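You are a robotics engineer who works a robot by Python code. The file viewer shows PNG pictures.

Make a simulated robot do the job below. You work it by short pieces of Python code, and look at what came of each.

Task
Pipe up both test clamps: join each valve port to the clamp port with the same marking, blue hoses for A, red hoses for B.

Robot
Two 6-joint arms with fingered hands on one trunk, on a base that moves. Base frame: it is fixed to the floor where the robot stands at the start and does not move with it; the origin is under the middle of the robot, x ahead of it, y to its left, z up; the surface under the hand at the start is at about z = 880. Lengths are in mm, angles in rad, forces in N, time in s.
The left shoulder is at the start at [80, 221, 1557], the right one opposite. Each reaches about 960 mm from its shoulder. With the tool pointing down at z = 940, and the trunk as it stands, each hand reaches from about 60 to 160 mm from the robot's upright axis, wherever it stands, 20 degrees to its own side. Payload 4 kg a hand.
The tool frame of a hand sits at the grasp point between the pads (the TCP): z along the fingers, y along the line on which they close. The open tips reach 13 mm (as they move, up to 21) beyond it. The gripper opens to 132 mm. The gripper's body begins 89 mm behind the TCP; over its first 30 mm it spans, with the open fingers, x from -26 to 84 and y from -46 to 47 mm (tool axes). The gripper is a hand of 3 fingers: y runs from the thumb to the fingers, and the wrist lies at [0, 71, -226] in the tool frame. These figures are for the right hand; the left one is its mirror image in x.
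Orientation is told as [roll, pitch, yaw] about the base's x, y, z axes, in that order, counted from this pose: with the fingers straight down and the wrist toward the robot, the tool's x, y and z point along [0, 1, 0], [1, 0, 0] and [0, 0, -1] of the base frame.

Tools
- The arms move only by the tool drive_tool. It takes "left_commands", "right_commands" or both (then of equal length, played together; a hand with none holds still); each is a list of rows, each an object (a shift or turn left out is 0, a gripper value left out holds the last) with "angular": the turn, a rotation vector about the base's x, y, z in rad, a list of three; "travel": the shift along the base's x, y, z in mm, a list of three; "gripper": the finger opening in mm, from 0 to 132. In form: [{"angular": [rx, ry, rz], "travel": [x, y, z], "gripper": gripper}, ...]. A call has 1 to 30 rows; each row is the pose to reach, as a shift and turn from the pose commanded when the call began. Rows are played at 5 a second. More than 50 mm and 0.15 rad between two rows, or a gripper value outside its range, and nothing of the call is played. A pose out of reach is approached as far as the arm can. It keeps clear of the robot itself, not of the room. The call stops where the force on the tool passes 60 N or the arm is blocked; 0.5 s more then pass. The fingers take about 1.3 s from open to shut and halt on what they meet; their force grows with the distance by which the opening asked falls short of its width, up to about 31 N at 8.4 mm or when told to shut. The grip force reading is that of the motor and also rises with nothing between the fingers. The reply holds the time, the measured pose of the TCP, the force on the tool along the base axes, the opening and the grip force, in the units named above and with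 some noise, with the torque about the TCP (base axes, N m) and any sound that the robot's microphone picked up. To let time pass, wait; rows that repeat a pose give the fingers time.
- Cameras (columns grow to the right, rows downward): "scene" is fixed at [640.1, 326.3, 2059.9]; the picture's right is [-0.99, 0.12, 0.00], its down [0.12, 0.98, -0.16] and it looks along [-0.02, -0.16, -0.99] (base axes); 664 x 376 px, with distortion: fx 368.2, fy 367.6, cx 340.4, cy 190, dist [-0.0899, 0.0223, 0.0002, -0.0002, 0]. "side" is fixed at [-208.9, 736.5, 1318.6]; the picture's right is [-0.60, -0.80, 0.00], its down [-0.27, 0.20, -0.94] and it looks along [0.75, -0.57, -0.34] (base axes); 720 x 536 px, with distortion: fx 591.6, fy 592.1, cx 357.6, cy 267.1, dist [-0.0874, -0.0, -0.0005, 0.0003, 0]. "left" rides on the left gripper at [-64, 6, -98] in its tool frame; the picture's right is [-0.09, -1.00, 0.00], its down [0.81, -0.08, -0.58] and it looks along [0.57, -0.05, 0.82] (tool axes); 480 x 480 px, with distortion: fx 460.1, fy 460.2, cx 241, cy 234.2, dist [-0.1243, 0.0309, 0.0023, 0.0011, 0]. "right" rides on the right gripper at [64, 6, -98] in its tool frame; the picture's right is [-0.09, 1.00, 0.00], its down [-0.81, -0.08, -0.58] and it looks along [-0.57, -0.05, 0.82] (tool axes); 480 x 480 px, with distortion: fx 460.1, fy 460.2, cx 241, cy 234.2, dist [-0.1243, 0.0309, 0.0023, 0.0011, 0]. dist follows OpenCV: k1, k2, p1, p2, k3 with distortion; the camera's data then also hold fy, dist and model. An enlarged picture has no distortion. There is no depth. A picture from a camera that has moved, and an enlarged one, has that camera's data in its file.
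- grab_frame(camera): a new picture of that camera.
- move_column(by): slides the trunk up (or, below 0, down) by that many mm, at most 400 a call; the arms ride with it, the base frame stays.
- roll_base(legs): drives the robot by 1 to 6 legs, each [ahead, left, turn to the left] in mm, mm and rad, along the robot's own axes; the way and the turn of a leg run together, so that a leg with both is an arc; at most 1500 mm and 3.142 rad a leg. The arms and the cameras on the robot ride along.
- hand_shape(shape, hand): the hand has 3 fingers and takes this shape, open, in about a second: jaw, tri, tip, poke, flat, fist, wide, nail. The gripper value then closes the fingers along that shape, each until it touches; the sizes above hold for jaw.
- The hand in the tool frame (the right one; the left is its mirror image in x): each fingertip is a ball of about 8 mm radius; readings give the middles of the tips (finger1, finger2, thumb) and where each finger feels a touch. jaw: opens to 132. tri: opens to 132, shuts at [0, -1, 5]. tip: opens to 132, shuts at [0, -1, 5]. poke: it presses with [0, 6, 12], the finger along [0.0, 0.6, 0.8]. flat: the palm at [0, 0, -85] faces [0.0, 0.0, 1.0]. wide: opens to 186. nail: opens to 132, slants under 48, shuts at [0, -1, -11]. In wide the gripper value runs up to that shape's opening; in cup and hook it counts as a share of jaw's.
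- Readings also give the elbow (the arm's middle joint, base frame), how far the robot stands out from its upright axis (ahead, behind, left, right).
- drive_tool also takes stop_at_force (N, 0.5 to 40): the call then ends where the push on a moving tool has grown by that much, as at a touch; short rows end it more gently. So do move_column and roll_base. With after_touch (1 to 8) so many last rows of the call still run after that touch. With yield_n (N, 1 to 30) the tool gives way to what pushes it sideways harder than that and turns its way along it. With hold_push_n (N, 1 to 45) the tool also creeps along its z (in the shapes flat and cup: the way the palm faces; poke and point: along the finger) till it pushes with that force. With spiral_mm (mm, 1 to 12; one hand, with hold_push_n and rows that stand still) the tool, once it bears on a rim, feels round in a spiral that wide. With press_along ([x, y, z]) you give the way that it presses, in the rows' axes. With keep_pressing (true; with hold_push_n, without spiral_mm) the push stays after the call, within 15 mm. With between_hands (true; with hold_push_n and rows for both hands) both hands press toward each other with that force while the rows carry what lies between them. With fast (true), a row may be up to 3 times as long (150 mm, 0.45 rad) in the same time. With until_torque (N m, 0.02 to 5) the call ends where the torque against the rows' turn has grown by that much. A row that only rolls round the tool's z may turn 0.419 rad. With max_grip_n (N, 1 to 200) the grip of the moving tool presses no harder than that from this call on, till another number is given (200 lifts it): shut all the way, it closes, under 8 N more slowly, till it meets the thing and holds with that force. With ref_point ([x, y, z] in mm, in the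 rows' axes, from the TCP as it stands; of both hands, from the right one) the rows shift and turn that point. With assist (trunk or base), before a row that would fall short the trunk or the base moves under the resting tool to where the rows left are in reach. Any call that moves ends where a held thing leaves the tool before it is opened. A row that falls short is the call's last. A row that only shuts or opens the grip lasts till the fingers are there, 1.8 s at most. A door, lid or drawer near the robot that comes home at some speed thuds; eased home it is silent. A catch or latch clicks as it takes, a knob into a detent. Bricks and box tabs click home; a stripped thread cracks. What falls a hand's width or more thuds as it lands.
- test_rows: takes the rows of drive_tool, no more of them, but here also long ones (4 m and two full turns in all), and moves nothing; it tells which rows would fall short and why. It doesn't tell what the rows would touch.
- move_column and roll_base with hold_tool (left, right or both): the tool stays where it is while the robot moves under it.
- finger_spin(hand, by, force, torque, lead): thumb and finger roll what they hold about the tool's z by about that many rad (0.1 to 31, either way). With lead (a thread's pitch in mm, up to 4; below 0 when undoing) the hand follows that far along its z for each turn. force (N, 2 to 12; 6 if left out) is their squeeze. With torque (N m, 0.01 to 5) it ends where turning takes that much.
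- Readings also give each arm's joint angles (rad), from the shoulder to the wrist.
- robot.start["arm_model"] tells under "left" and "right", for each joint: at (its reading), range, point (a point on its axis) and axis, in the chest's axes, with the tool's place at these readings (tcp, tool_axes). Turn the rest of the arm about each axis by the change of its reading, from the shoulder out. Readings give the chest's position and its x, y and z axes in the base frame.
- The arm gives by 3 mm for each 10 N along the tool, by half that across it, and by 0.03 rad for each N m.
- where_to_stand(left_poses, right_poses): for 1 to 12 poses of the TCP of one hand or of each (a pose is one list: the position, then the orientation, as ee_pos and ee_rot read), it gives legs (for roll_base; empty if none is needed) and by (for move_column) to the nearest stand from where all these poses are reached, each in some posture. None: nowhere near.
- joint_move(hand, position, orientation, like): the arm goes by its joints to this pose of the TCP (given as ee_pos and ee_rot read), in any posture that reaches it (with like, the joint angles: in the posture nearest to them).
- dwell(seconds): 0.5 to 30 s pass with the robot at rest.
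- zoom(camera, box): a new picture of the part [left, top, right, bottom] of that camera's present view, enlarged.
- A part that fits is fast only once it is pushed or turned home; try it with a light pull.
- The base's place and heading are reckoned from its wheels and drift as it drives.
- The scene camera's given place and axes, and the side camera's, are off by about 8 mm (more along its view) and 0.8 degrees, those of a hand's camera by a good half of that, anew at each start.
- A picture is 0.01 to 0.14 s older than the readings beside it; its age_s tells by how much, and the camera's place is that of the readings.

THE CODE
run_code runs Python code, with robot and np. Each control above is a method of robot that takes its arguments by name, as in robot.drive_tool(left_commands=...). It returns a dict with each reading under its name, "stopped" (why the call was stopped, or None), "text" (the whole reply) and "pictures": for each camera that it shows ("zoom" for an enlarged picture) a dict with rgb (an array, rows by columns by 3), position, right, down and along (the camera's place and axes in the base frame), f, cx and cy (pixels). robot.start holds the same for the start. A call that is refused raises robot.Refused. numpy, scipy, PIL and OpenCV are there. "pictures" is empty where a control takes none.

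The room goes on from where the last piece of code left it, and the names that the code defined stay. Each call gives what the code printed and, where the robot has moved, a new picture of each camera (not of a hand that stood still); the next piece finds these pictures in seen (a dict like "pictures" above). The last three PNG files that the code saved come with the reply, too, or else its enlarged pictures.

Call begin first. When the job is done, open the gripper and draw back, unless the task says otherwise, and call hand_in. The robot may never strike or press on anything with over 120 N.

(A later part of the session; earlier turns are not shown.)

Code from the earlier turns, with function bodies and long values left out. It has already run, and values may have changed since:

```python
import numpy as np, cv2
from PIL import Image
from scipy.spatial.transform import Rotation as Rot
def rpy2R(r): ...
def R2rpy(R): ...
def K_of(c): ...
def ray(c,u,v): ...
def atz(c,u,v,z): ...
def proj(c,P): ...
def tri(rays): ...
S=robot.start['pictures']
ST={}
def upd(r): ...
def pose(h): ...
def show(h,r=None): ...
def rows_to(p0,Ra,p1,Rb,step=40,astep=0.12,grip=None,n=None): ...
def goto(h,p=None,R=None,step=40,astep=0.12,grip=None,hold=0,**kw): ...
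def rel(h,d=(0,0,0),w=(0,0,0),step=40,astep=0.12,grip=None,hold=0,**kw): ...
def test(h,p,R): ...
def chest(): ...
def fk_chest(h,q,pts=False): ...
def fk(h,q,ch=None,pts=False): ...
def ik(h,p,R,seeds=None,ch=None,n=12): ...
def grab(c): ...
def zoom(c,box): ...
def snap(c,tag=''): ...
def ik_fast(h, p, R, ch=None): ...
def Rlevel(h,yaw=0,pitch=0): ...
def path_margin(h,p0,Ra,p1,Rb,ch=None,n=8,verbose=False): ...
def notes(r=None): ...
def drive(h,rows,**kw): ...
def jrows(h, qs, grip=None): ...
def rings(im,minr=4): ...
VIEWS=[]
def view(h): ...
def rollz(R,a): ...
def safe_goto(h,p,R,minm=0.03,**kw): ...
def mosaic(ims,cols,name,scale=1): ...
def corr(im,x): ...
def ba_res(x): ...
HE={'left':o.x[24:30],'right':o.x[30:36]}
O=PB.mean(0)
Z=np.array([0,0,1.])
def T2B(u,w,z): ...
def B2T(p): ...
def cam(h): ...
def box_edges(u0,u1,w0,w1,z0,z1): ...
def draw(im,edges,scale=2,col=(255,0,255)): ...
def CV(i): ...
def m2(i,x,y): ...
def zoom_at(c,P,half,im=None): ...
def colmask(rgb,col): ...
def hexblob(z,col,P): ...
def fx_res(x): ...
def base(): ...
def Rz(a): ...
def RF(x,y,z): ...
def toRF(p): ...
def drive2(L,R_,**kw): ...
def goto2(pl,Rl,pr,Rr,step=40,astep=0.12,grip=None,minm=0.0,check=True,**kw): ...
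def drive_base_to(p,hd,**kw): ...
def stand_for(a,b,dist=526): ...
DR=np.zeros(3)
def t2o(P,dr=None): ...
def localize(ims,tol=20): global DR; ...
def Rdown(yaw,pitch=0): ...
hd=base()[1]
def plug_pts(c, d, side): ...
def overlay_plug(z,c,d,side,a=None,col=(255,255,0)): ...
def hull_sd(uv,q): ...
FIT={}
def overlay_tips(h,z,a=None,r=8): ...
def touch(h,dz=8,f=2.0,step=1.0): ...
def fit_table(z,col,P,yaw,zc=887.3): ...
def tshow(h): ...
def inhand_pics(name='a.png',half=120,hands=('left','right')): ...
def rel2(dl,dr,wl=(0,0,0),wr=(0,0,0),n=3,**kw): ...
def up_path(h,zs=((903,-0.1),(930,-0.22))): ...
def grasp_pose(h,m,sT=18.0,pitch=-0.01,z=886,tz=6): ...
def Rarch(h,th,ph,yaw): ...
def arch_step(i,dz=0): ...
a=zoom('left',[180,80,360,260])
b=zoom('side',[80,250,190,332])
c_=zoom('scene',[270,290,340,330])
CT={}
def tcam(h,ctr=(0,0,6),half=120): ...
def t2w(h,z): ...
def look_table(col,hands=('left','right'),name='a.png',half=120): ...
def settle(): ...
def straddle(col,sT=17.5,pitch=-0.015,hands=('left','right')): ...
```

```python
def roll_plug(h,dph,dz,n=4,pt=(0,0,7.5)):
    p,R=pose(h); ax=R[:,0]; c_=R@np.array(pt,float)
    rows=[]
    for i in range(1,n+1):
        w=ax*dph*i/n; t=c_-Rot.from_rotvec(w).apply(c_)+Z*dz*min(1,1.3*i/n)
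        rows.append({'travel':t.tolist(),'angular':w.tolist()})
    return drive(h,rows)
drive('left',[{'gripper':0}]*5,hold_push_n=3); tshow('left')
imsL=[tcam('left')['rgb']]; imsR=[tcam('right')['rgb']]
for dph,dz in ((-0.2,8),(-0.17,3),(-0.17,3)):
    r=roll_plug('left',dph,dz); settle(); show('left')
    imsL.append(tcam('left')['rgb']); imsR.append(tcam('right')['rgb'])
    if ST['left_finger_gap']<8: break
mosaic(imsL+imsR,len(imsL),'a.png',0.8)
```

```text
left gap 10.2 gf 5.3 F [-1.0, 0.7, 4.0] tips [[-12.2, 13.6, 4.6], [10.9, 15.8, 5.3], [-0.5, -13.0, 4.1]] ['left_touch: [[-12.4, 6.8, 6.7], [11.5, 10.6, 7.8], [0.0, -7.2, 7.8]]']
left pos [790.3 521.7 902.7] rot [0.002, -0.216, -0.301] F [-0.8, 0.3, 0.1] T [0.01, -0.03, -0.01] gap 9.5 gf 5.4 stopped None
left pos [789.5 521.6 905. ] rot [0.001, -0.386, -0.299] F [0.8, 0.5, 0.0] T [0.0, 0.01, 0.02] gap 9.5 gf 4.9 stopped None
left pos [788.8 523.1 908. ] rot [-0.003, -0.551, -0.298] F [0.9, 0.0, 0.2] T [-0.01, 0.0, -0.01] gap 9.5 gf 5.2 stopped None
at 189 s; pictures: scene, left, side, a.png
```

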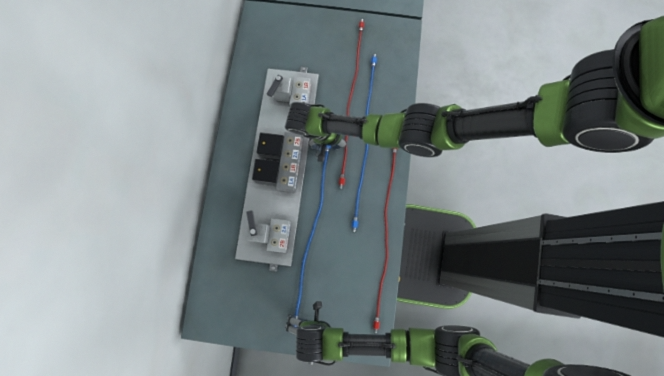

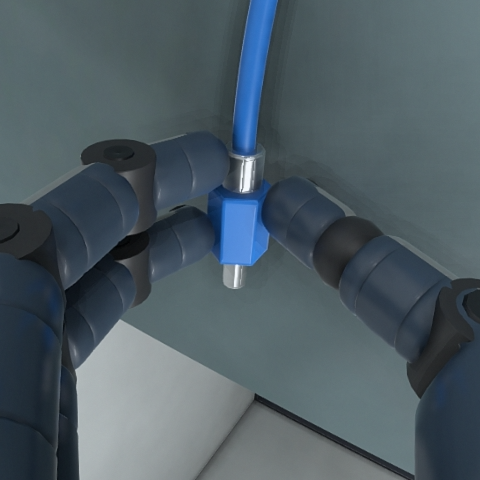

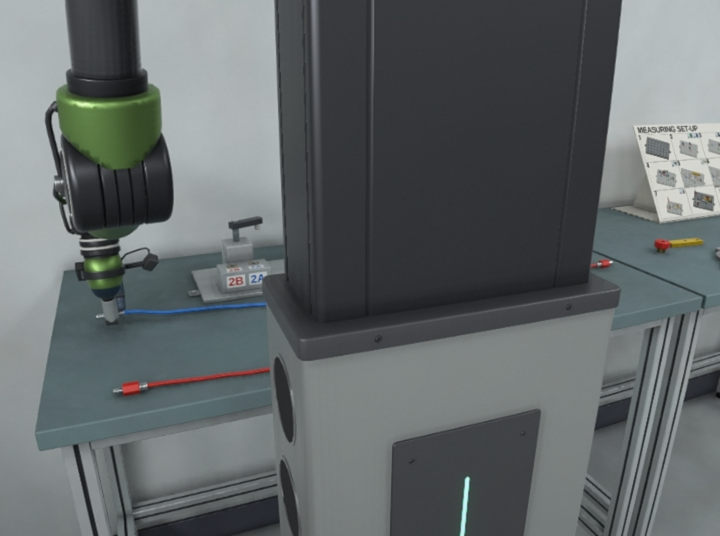

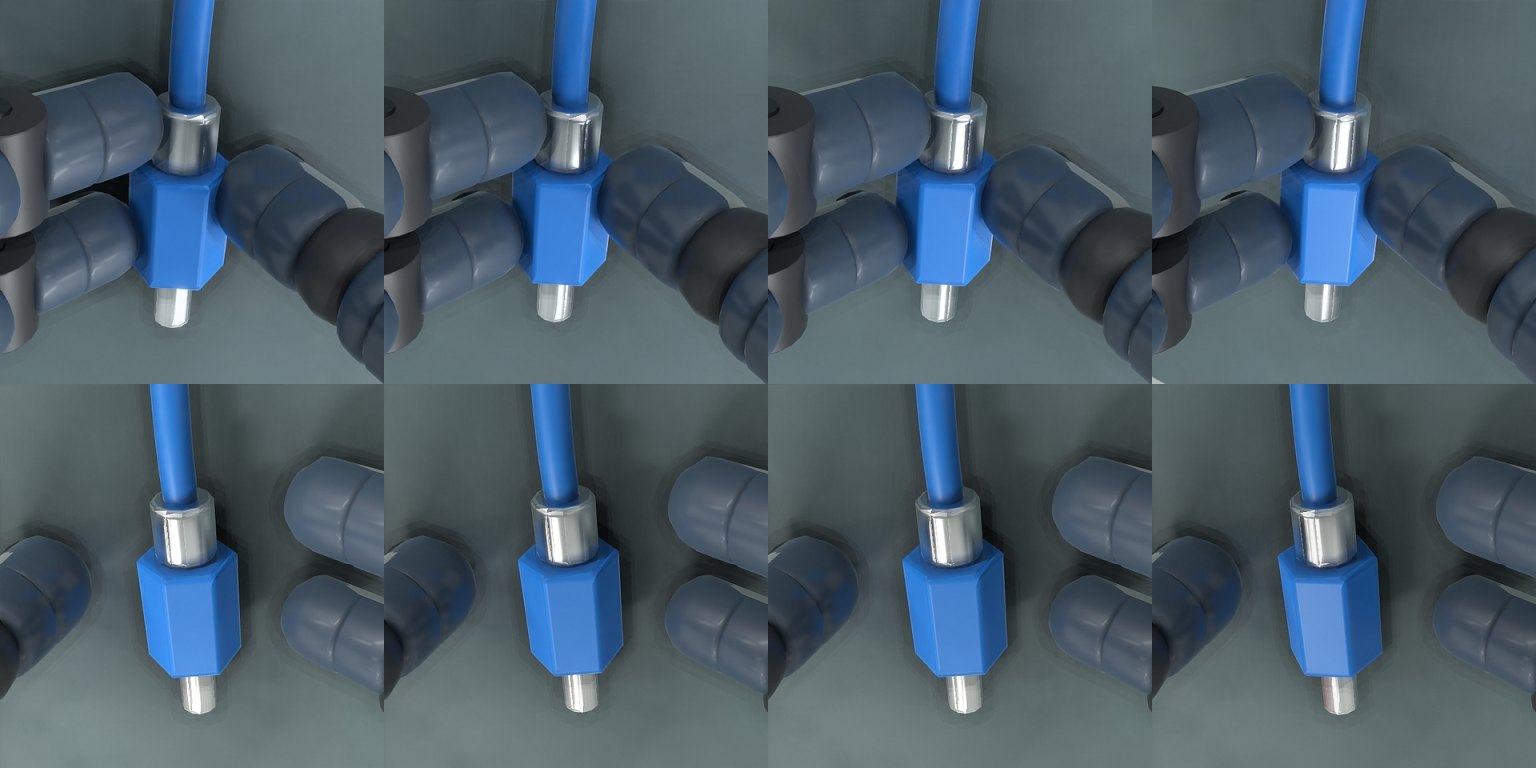

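```python
imsL=[];imsR=[]
for dph,dz in ((-0.08,2),(-0.08,2)):
    r=roll_plug('left',dph,dz,n=2); settle(); show('left')
    imsL.append(tcam('left')['rgb']); imsR.append(tcam('right')['rgb'])
    if ST['left_finger_gap']<8: break
mosaic(imsL+imsR,len(imsL),'a.png',1)
```

```text
left pos [788.6 521.3 909.4] rot [-0.007, -0.635, -0.298] F [-0.4, 0.3, 0.1] T [-0.02, 0.05, 0.0] gap 9.5 gf 5.2 stopped None
left pos [788.6 521.7 910.6] rot [-0.001, -0.713, -0.303] F [-0.3, -0.4, -1.0] T [0.0, -0.02, -0.02] gap 9.5 gf 4.7 stopped None
at 192 s; pictures: scene, left, side, a.png
```

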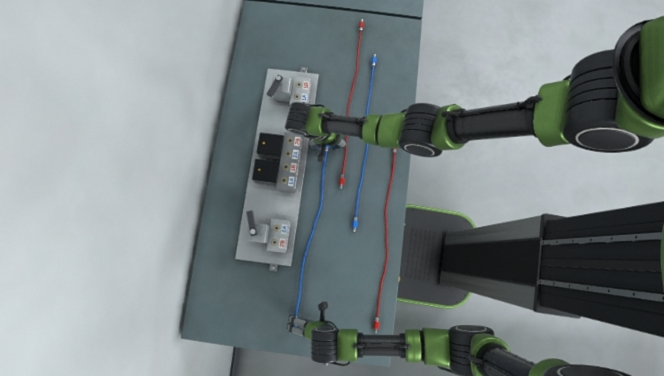

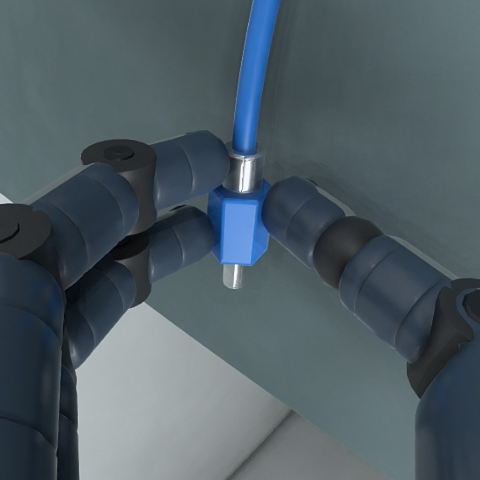

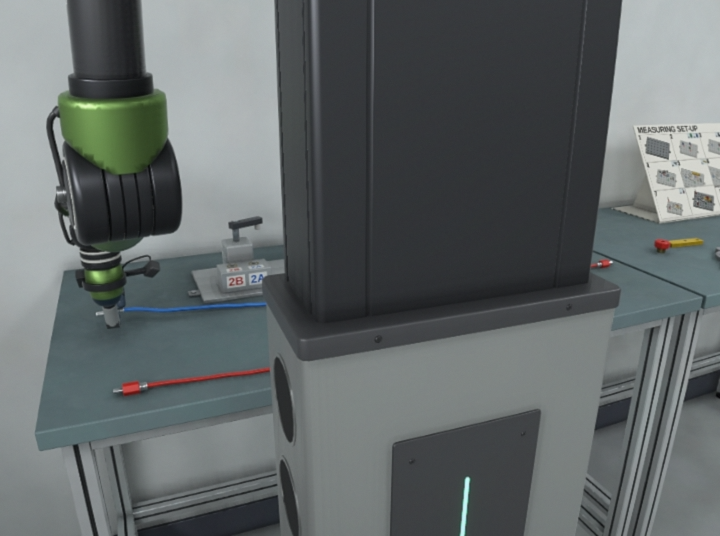

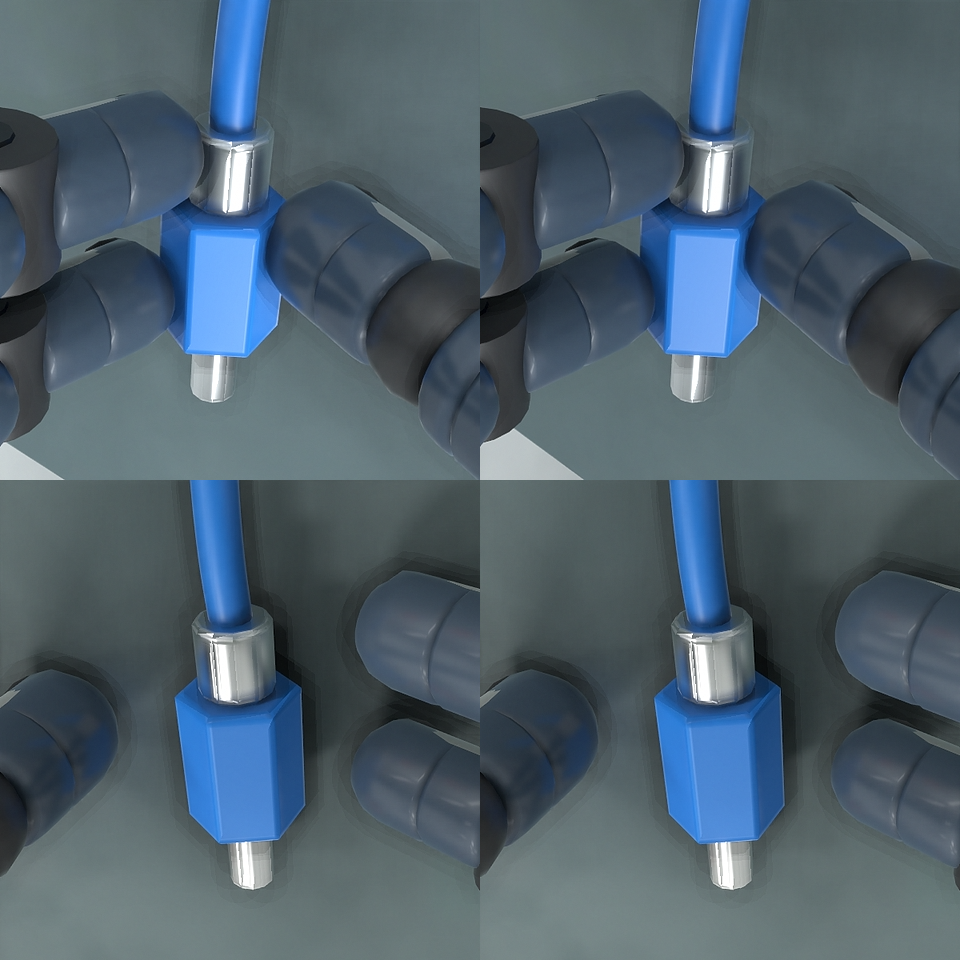

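```python
imsR=[]
for dph,dz in ((0.2,-3),(0.2,-3),(-0.17,2),(-0.06,1)):
    r=roll_plug('left',dph,dz,n=3); settle(); show('left')
    imsR.append(tcam('right')['rgb'])
    if ST['left_finger_gap']<8: break
mosaic(imsR,4,'a.png',0.8)
```

```text
left pos [790.5 523.4 908.2] rot [0.0, -0.515, -0.302] F [0.3, 0.0, -0.8] T [-0.01, -0.03, 0.02] gap 9.4 gf 5.1 stopped None
left pos [789.6 521.7 906.5] rot [0.002, -0.314, -0.302] F [-0.2, 0.4, -0.1] T [0.03, 0.01, -0.01] gap 9.4 gf 5.0 stopped None
left pos [787.8 521.7 909.7] rot [-0.001, -0.483, -0.299] F [-0.1, 0.4, 1.0] T [0.03, 0.01, 0.01] gap 10.2 gf 5.4 stopped None
left pos [787.6 522.1 910.1] rot [0.002, -0.547, -0.3] F [0.0, 0.2, -1.2] T [0.01, -0.02, -0.02] gap 9.7 gf 4.9 stopped None
at 198 s; pictures: scene, left, side, a.png
```

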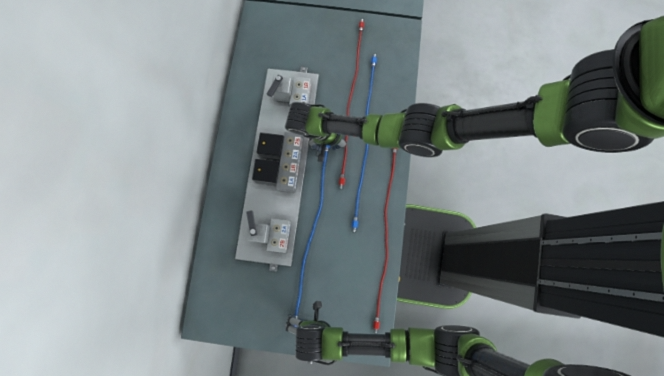

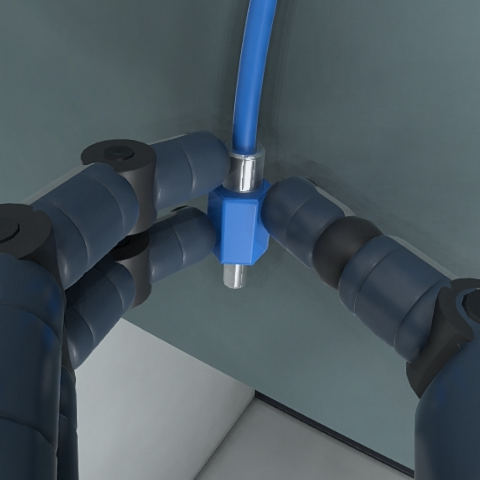

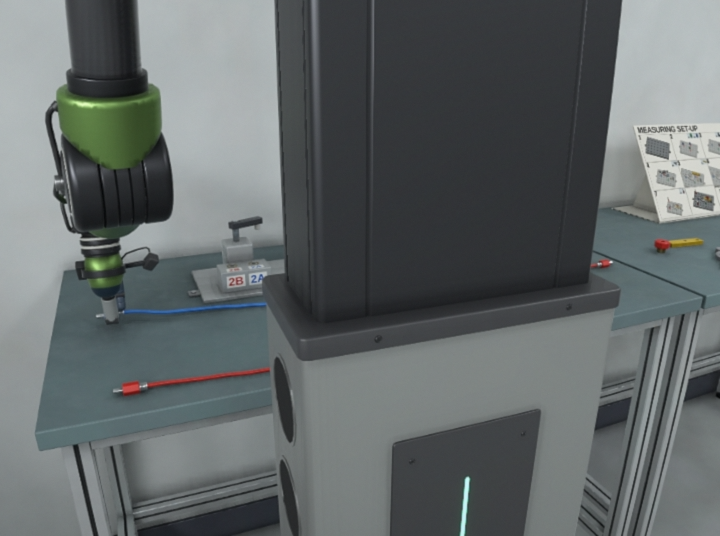

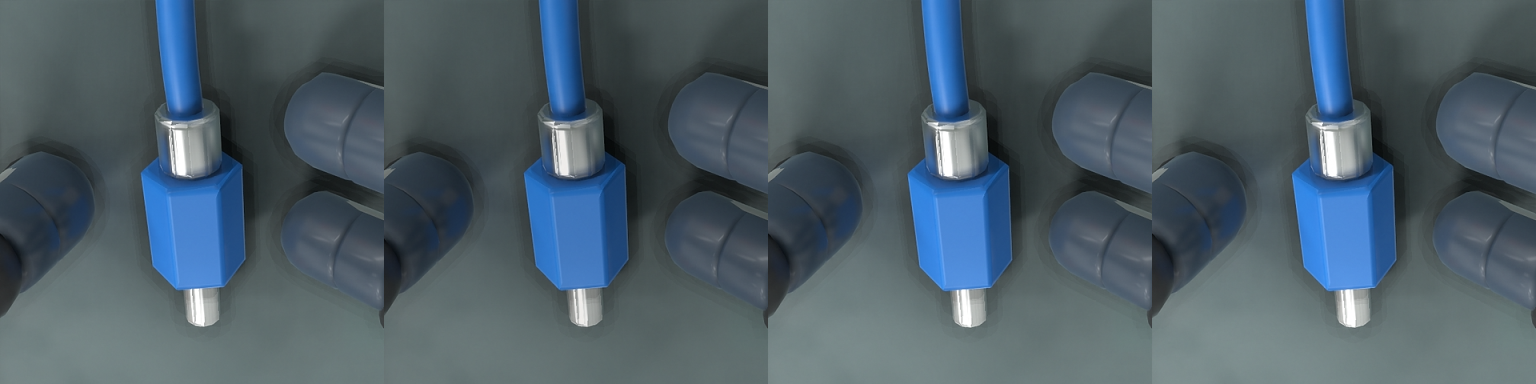

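```python
roll_plug('left',0.35,-5,n=4); show('left')
p,R=pose('right')
rel('right',Z*2); rel('right',R[:,0]*9,step=3); touch('right',dz=6)
look_table('b',hands=('right',),name='b.png')
drive('right',[{'gripper':0}]*6,hold_push_n=3); tshow('right')
a=tcam('right')['rgb']
upd(robot.dwell(seconds=2)); tshow('right')
mosaic([a,tcam('right')['rgb']],2,'a.png')
```

```text
left pos [791.5 520.9 905.1] rot [0.0, -0.195, -0.302] F [-0.3, 0.3, -0.2] T [0.01, -0.02, -0.01] gap 9.6 gf 4.9 stopped None
  > stopped in row 5 (right hand): the force on the tool changed by as much as was asked; the commanded pose now lies on the row's line, as far along as the tool got
STOPPED stopped in row 5 (right hand): the force on the tool changed by as much as was asked; the commanded pose now lies on the row's line, as far along as the tool got
right pos [633.9  -8.  895.3] rot [0.004, -0.017, -0.26] F [-0.9, -0.7, 0.3] T [0.0, 0.01, -0.03] gap 34.2 gf 0.0 stopped None
right [629.71 -23.35  -1.83   1.11] 0.35 in tool [-15.95  -0.24   7.93] [-1.  0. -0.]
right gap 8.8 gf 19.9 F [0.5, -0.2, 2.8] tips [[11.5, 3.6, 4.6], [-11.9, 11.8, 4.7], [-0.4, -12.8, 2.5]] ['right_touch: [[5.1, 1.4, 6.3], [-12.1, 7.6, 5.8], [0.5, -7.4, 4.5]]']
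right gap 8.8 gf 20.1 F [-0.3, 0.0, 3.9] tips [[11.5, 3.6, 4.6], [-11.9, 11.8, 4.7], [-0.4, -12.8, 2.5]] ['right_touch: [[5.1, 2.8, 4.9], [-12.1, 7.1, 6.6], [0.3, -8.1, 5.2]]']
at 209 s; pictures: scene, right, left, side, b.png, a.png
```

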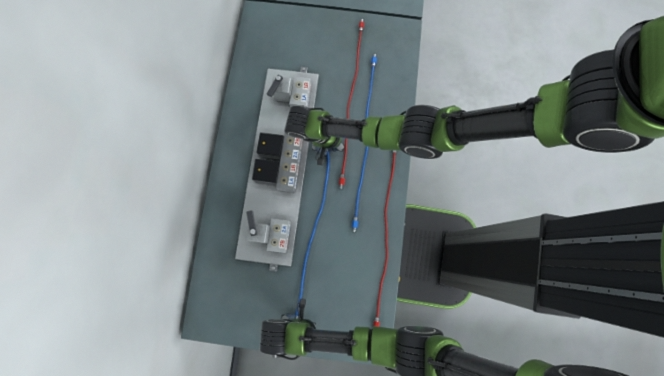

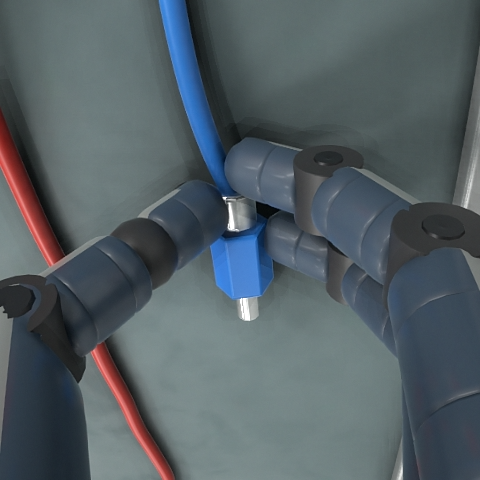

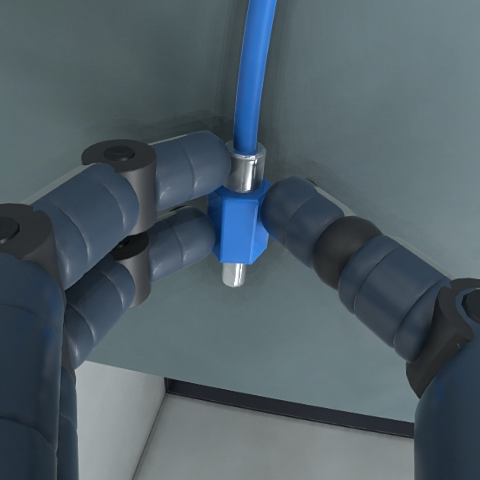

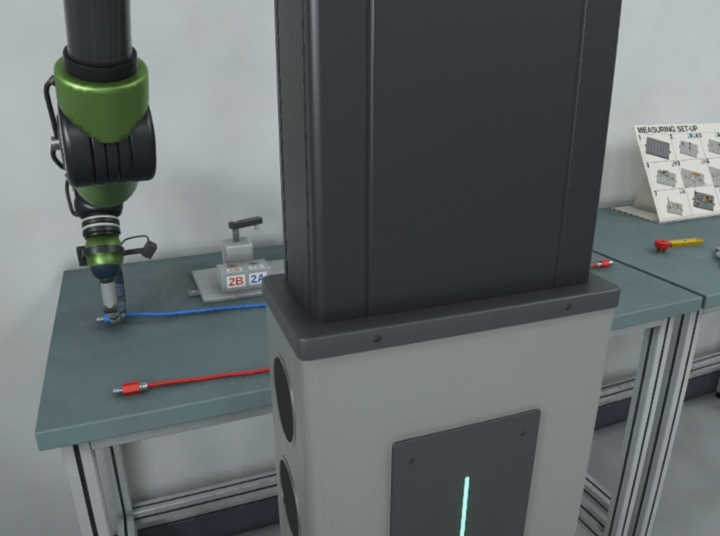

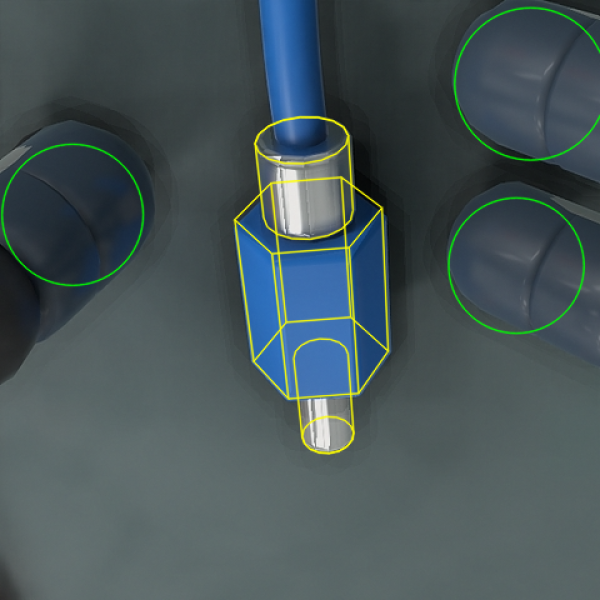

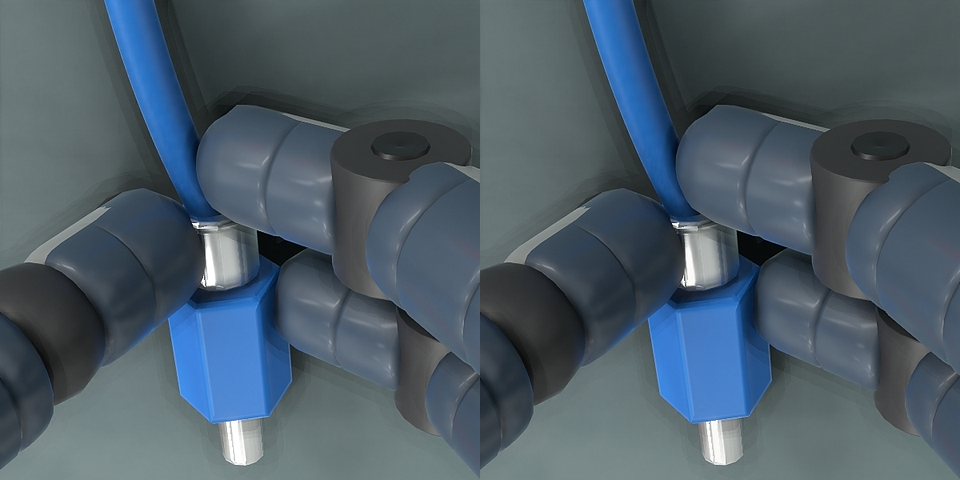

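```python
roll_plug('left',0.17,-3,n=3); touch('left',dz=10,f=1.5)
drive('left',[{'gripper':34}]*3); settle()
p,R=pose('left'); FIT['left']=(np.r_[(p+R[:,0]*5)[:2],887.3],R[:,0]*[1,1,0],None)
look_table('b',hands=('left',))
p,R=grasp_pose('left',FIT['left'],sT=26,pitch=-0.015,z=898); goto('left',p,R,step=3); settle()
e=p-pose('left')[0]; rel('left',(e[0],e[1],-7),step=1,stop_at_force=2); settle()
look_table('b',hands=('left',),name='b.png')
drive('left',[{'gripper':0}]*6,hold_push_n=3,max_grip_n=20); tshow('left')
a=tcam('left')['rgb']
upd(robot.dwell(seconds=1)); tshow('left')
mosaic([a,tcam('left')['rgb']],2,'a.png')
```

```text
> stopped in row 7 (left hand): the force on the tool changed by as much as was asked; the commanded pose now lies on the row's line, as far along as the tool got
STOPPED stopped in row 7 (left hand): the force on the tool changed by as much as was asked; the commanded pose now lies on the row's line, as far along as the tool got
left pos [792.7 521.5 898.2] rot [-0.001, -0.02, -0.301] F [-0.3, 0.2, 0.0] T [0.04, -0.04, 0.0] gap 9.6 gf 5.1 stopped None
left [796.57 526.09   1.26   1.27] 0.47 in tool [ 5.41  2.03 10.74] [ 1.    0.01 -0.  ]
  > stopped in row 5 (left hand): the force on the tool changed by as much as was asked; the commanded pose now lies on the row's line, as far along as the tool got
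STOPPED stopped in row 5 (left hand): the force on the tool changed by as much as was asked; the commanded pose now lies on the row's line, as far along as the tool got
left [795.97 524.64   1.25   0.72] 0.4 in tool [12.9  -0.38  7.69] [1.   0.01 0.  ]
left gap 8.5 gf 20.1 F [0.0, -0.1, 3.8] tips [[-12.1, 5.5, 5.2], [12.0, 12.7, 5.6], [-0.6, -13.1, 2.7]] ['left_touch: [[-7.1, 1.7, 5.5], [11.3, 8.1, 6.4], [0.8, -7.7, 4.9]]']
left gap 8.5 gf 20.1 F [-0.6, 1.1, 3.2] tips [[-12.1, 5.5, 5.2], [12.0, 12.7, 5.6], [-0.6, -13.1, 2.7]] ['left_touch: [[-7.3, 1.7, 5.2], [12.0, 7.8, 7.2], [1.5, -8.0, 5.1]]']
at 224 s; pictures: scene, right, left, side, b.png, a.png
```

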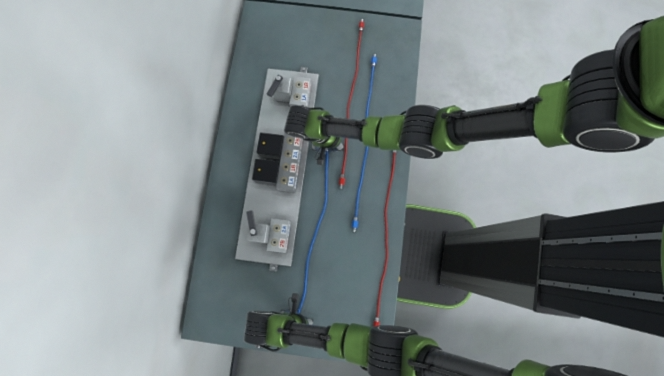

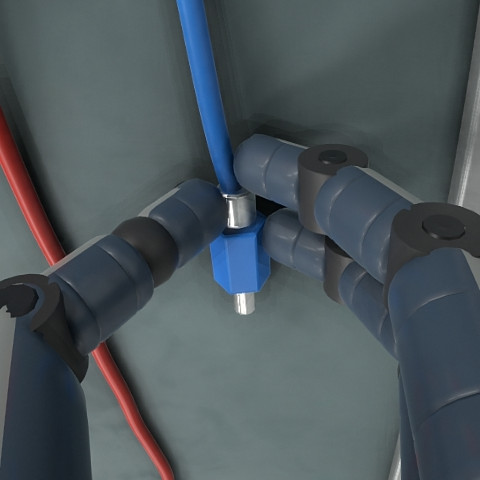

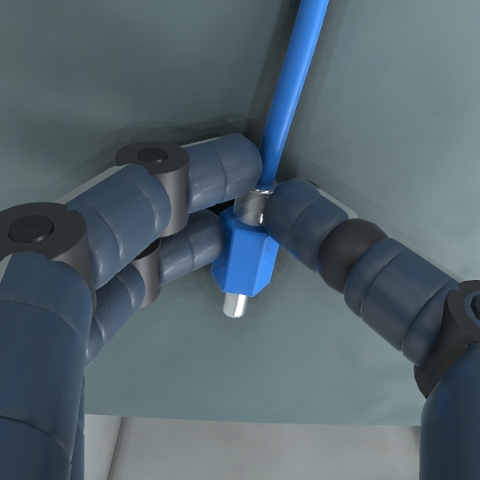

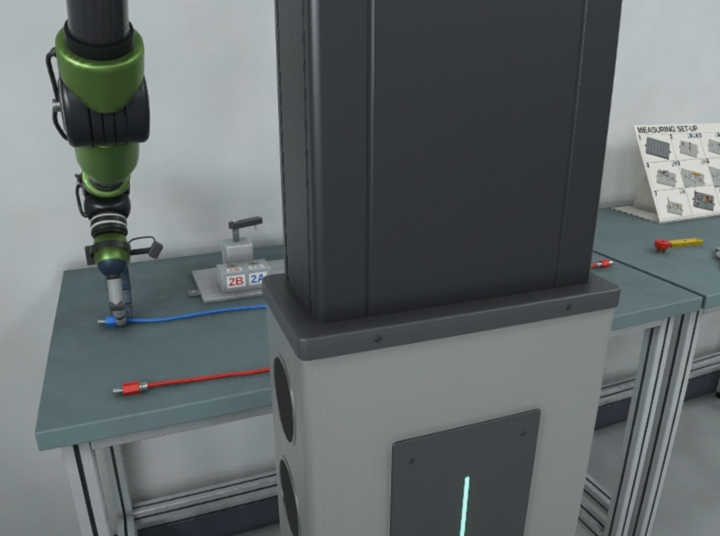

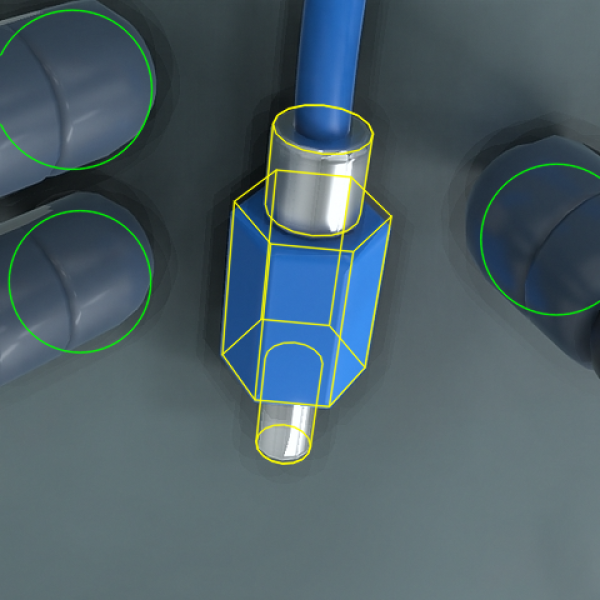

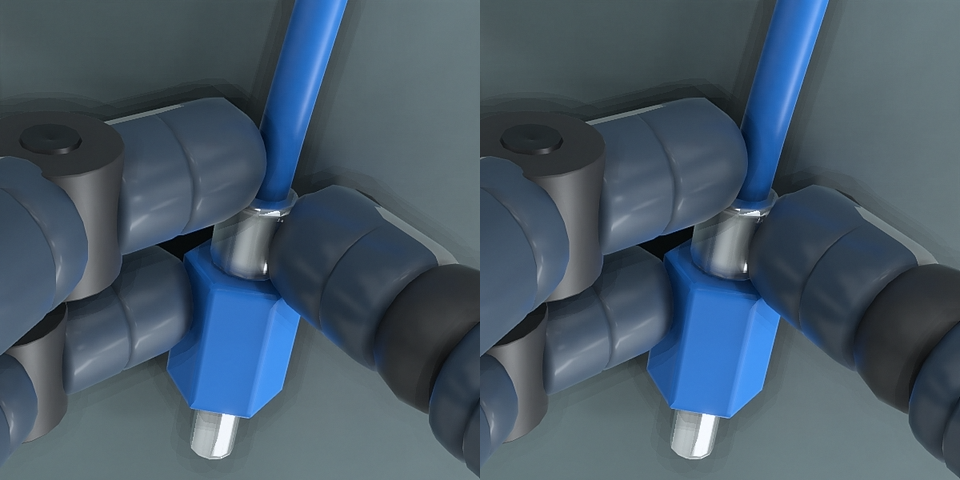

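```python
def arch_pose(h,x,y,z,th,ph,yaw):
    s=1 if h=='left' else -1; R=Rarch(h,th,ph,yaw); return RF(x,s*y,z)-R@np.array([0,0,6.]),R
def arch_go(x,y,z,th,ph,yc=0,**kw):
    yaw=base()[1]
    r=goto2(*arch_pose('left',x,y+yc,z,th,ph,yaw),*arch_pose('right',x,y-yc,z,th,ph,yaw),step=kw.pop('step',12),astep=kw.pop('astep',0.08),minm=-0.03,**kw)
    if r is None: return False
    tshow('left');tshow('right')
    return not r['stopped'] and min(ST['left_finger_gap'],ST['right_finger_gap'])>5
pl,pr=toRF(pose('left')[0]),toRF(pose('right')[0]); print(pl,pr); tshow('right')
yc=(pl[1]+pr[1])/2; y0=(pl[1]-pr[1])/2
IL=[tcam('left')['rgb']];IR=[tcam('right')['rgb']]
for wp in [(535,y0-2,900,0,-0.1),(530,y0-6,920,0.08,-0.25),(525,y0-14,935,0.25,-0.5)]:
    ok=arch_go(*wp,yc=yc); IL.append(tcam('left')['rgb']);IR.append(tcam('right')['rgb'])
    if not ok: break
mosaic(IL+IR,len(IL),'a.png',0.8)
```

```text
[539.23 277.16 894.5 ] [ 538.95 -265.14  895.3 ]
right gap 5.1 gf 7.6 F [-0.6, 0.5, 3.9] tips [[12.3, 7.0, 7.2], [-11.3, 12.1, 5.2], [-0.4, -13.4, 4.0]] ['right_touch: [[9.4, 4.0, 13.4], [-10.8, 6.6, 7.7], [-1.0, -8.1, 5.4]]']
left gap 7.8 gf 20.5 F [0.1, -0.7, -0.5] tips [[-12.1, 5.5, 5.2], [12.0, 12.7, 5.6], [0.0, -11.9, 3.1]] ['left_touch: [[-7.0, 2.2, 5.4], [12.3, 8.1, 7.4], [0.6, -6.4, 4.9]]']
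right gap 5.8 gf 16.2 F [0.1, 0.0, -0.3] tips [[11.2, 5.0, 5.2], [-11.5, 11.4, 4.6], [0.4, -11.5, 3.8]] ['right_touch: [[5.2, 3.3, 6.3], [-11.4, 5.7, 7.1], [-0.4, -7.1, 4.7]]']
left gap 7.6 gf 14.8 F [-0.4, -0.9, -0.1] tips [[-12.1, 5.5, 5.2], [12.0, 12.7, 5.6], [0.0, -11.9, 3.1]] ['left_touch: [[-7.0, 1.7, 6.2], [12.4, 8.0, 6.7], [1.6, -7.1, 3.9]]']
right gap 5.0 gf 13.6 F [-0.6, 0.0, 0.3] tips [[11.2, 5.0, 5.2], [-11.5, 11.4, 4.6], [0.4, -11.5, 3.8]] ['right_touch: [[4.9, 2.8, 7.5], [-11.1, 4.9, 6.7], [-0.6, -7.3, 5.7]]']
at 226 s; pictures: scene, right, left, side, a.png
```

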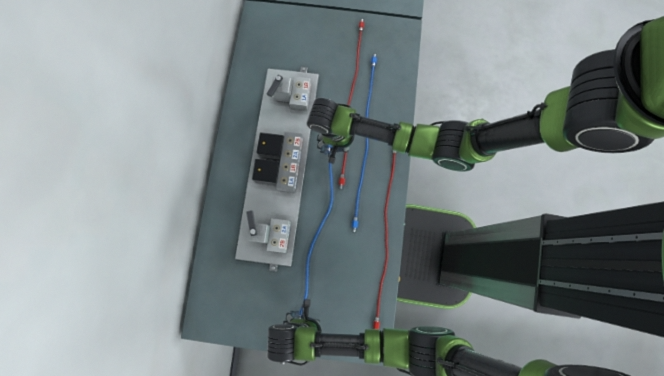

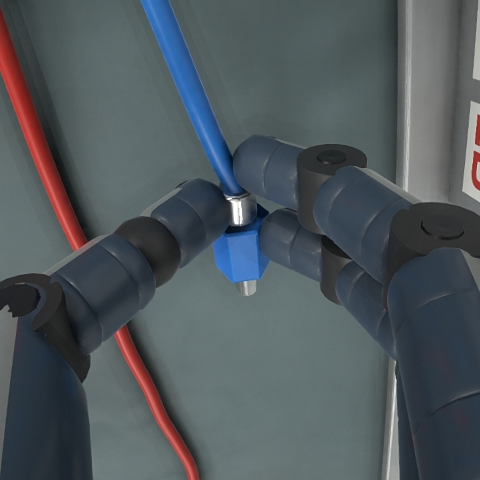

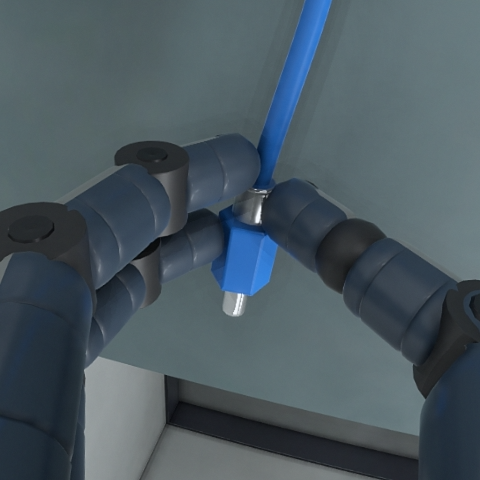

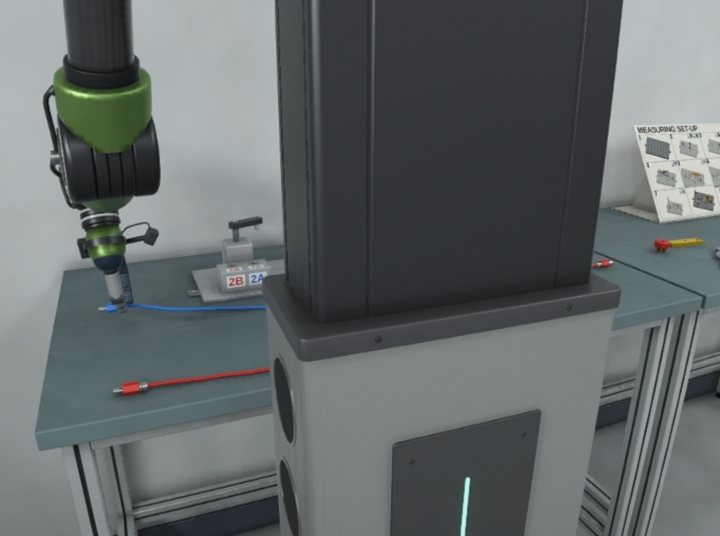

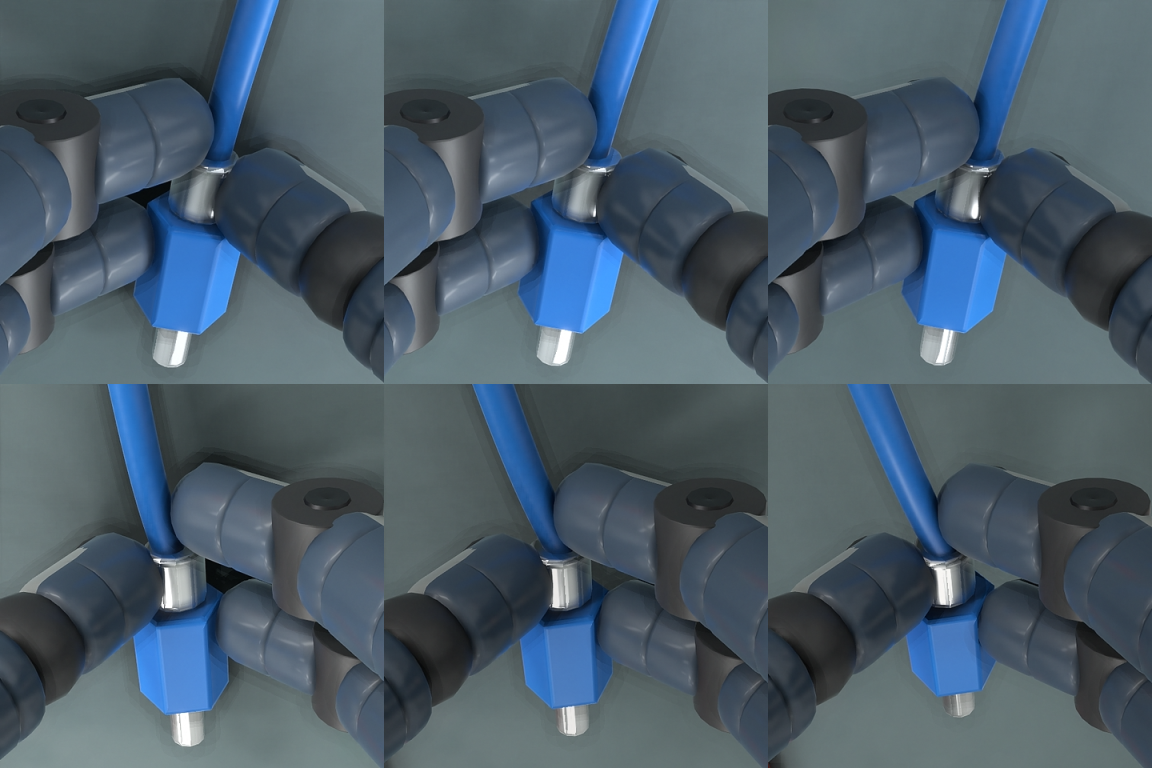

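```python
arch_go(535,y0-2,900,0,-0.1,yc=yc)
arch_go(535,y0-1,895,0,-0.04,yc=yc,step=3,stop_at_force=3)
touch('right',dz=6,f=1.5)
drive('right',[{'gripper':36}]*3); settle()
p,R=pose('right'); FIT['right']=(np.r_[(p-R[:,0]*14)[:2],887.3],-R[:,0]*[1,1,0],None)
look_table('b',hands=('right',))
# the plate's outline, from the survey pictures
print('plate corners',B2T(atz(CV(1),655/1.6,627/1.6,888)),B2T(atz(CV(5),(1182-768)/1.6,660/1.6,888)),B2T(atz(CV(1),573/1.6,291/1.6,888)))
print('edge',B2T(atz(CV(1),100/1.6,656/1.6,888)),B2T(atz(CV(3),20/1.6,(1249-768)/1.6,888)),B2T(atz(CV(3),740/1.6,(1316-768)/1.6,888)))
def o2t(P): return (np.array(P,float)-O-np.array([DR[0],DR[1],0]))@Rz(DR[2])+O
def TT(u,w,z): return t2o(T2B(u,w,z))
def toTT(p): return B2T(o2t(p))
print(toTT(FIT['right'][0]),toTT(pose('left')[0]))
```

```text
left gap 6.7 gf 14.2 F [0.1, 0.7, -1.0] tips [[-12.1, 5.5, 5.2], [12.0, 12.7, 5.6], [0.0, -11.9, 3.1]] ['left_touch: [[-6.2, 1.8, 5.2], [12.2, 8.3, 8.4], [0.7, -7.0, 5.2]]']
right gap 3.6 gf 7.0 F [0.5, -0.1, 0.2] tips [[12.3, 6.2, 6.3], [-12.5, 10.9, 5.1], [-0.4, -13.7, 3.9]] ['right_touch: [[5.1, 3.1, 7.5], [-11.3, 4.9, 8.4], [0.9, -7.0, 5.7]]']
left gap 7.3 gf 13.7 F [-0.4, -0.3, -0.8] tips [[-12.1, 5.5, 5.2], [12.0, 12.7, 5.6], [0.0, -11.9, 3.1]] ['left_touch: [[-6.9, 2.9, 6.3], [12.4, 7.0, 7.9], [1.0, -6.9, 5.7]]']
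right gap 4.2 gf 8.0 F [0.7, -0.1, 1.0] tips [[11.5, 5.3, 6.8], [-12.5, 10.9, 5.1], [-0.4, -13.7, 3.9]] ['right_touch: [[5.6, 3.7, 8.3], [-11.2, 4.8, 6.4], [0.0, -7.1, 6.0]]']
  > stopped in row 2 (right hand): the force on the tool changed by as much as was asked; the commanded pose now lies on the row's line, as far along as the tool got
STOPPED stopped in row 2 (right hand): the force on the tool changed by as much as was asked; the commanded pose now lies on the row's line, as far along as the tool got
right pos [631.   -4.1 902.4] rot [0.001, -0.037, -0.295] F [0.4, 0.5, 0.4] T [-0.02, -0.01, 0.01] gap 3.4 gf 7.2 stopped None
right [624.23 -20.65  -1.71   0.65] 0.42 in tool [-17.69  -2.14  14.61] [-0.99  0.15  0.  ]
plate corners [ -58.35 -329.65  888.  ] [ -54.09 -329.57  888.  ] [ 119.25 -331.83  888.  ]
edge [ -56.47 -110.91  888.  ] [-56.47 242.94 888.  ] [ -55.35 -102.73  888.  ]
[-123.72  -76.89  887.3 ] [-101.68  479.92  901.3 ]
at 232 s; pictures: scene, right, left, side, a.png
```

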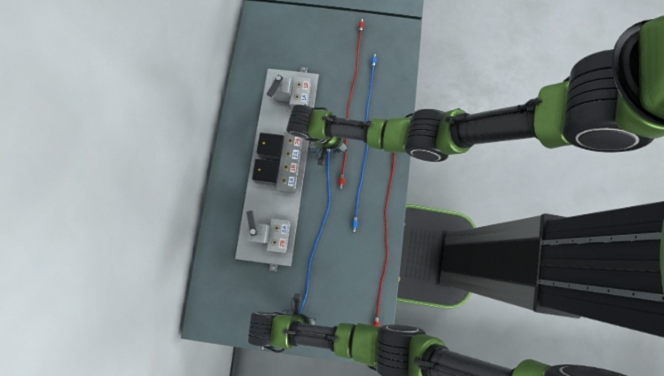

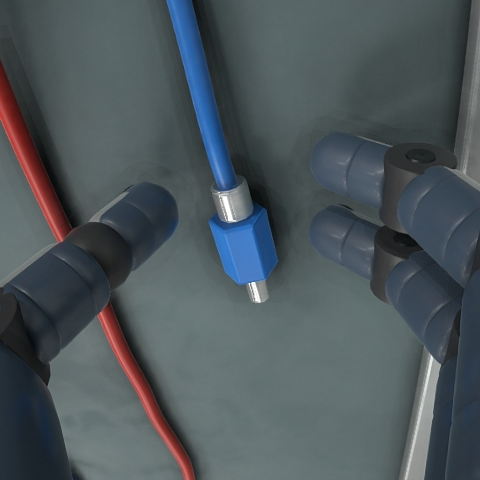

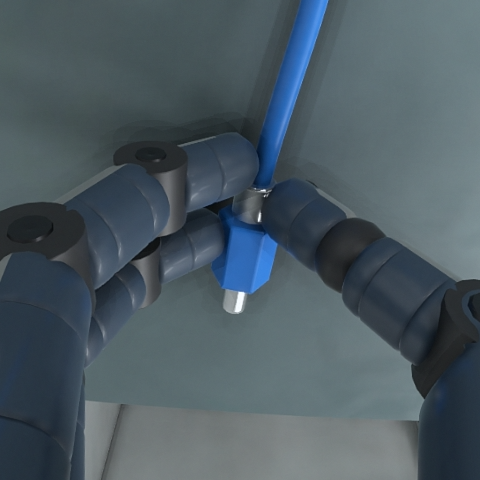

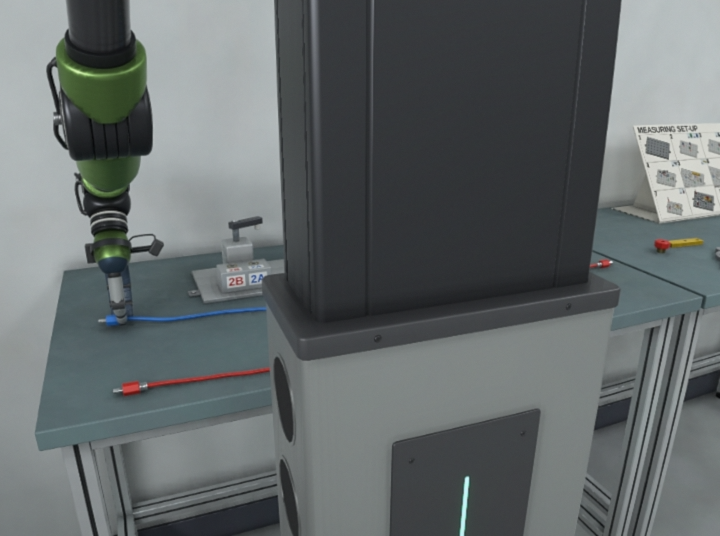

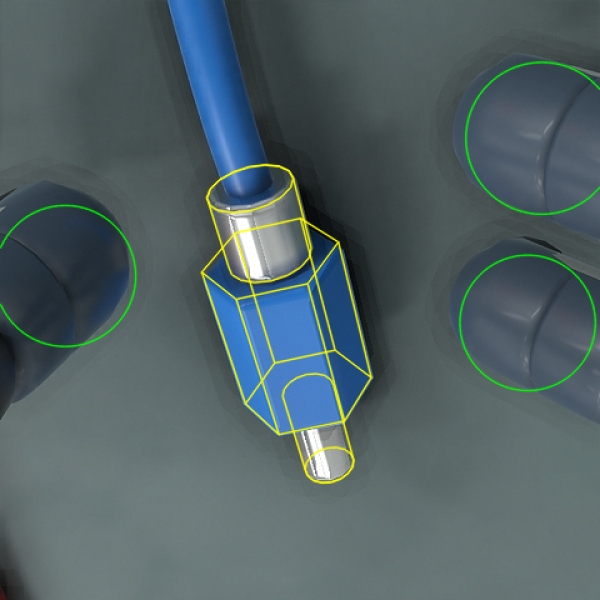

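```python
touch('left',dz=8,f=1.5)
drive('left',[{'gripper':36}]*3); settle()
p,R=pose('left'); FIT['left']=(np.r_[(p+R[:,0]*14)[:2],887.3],R[:,0]*[1,1,0],None)
look_table('b')
def straddle2(col,sT=17.5,pitch=-0.015,hands=('left','right')):
    def mv(P,**kw):
        if len(hands)==2: return goto2(*P['left'],*P['right'],minm=-0.03,**kw)
        return goto(hands[0],*P[hands[0]],**kw)
    G={h:grasp_pose(h,FIT[h],sT,pitch=pitch-0.02,z=901) for h in hands}; mv(G,step=4,stop_at_force=4); settle()
    look_table(col,hands)
    G={h:grasp_pose(h,FIT[h],sT,pitch=pitch,z=899) for h in hands}; mv(G,step=2,stop_at_force=3); settle()
    for h in hands:
        p,R=pose(h); e=G[h][0]-p
        rel(h,(e[0],e[1],-7),step=1,stop_at_force=2); settle(); show(h)
    look_table(col,hands)
straddle2('b')
```

```text
> stopped in row 7 (left hand): the force on the tool changed by as much as was asked; the commanded pose now lies on the row's line, as far along as the tool got
STOPPED stopped in row 7 (left hand): the force on the tool changed by as much as was asked; the commanded pose now lies on the row's line, as far along as the tool got
left pos [786.5 511.  896. ] rot [-0.002, -0.038, -0.293] F [-0.2, -1.0, -0.4] T [-0.01, -0.02, 0.04] gap 7.3 gf 14.2 stopped None
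left [790.14 525.93   1.2    0.51] 0.37 in tool [13.64 -0.61  7.96] [1.   0.08 0.  ]
right [623.66 -21.02  -1.71   0.74] 0.37 in tool [-18.18  -2.48  14.6 ] [-0.99  0.16  0.  ]
left [789.21 525.52   1.2    0.8 ] 0.4 in tool [ 7.76 -0.93 13.64] [ 1.   -0.   -0.01]
right [623.98 -23.47  -1.71   1.06] 0.39 in tool [-7.72  0.01 14.68] [-1.  0. -0.]
  > stopped in row 8 (left hand): the force on the tool changed by as much as was asked; the commanded pose now lies on the row's line, as far along as the tool got
STOPPED stopped in row 8 (left hand): the force on the tool changed by as much as was asked; the commanded pose now lies on the row's line, as far along as the tool got
left pos [787.4 519.  895.9] rot [0.006, -0.009, -0.372] F [0.2, -0.1, 1.9] T [0.04, 0.06, 0.01] gap 35.6 gf 0.1 stopped None
  > stopped in row 7 (right hand): the force on the tool changed by as much as was asked; the commanded pose now lies on the row's line, as far along as the tool got
STOPPED stopped in row 7 (right hand): the force on the tool changed by as much as was asked; the commanded pose now lies on the row's line, as far along as the tool got
right pos [625.4 -17.2 895.8] rot [-0.003, -0.014, -0.137] F [-0.1, 0.2, 3.0] T [0.02, 0.1, 0.03] gap 35.1 gf 0.0 stopped None
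left [788.95 525.67   1.2    0.71] 0.39 in tool [7.42 0.71 7.46] [ 1.   -0.    0.01]
right [623.66 -23.48  -1.71   1.3 ] 0.4 in tool [-6.43 -0.99  8.51] [-1.  0.  0.]
at 245 s; pictures: scene, right, left, side, a.png
```

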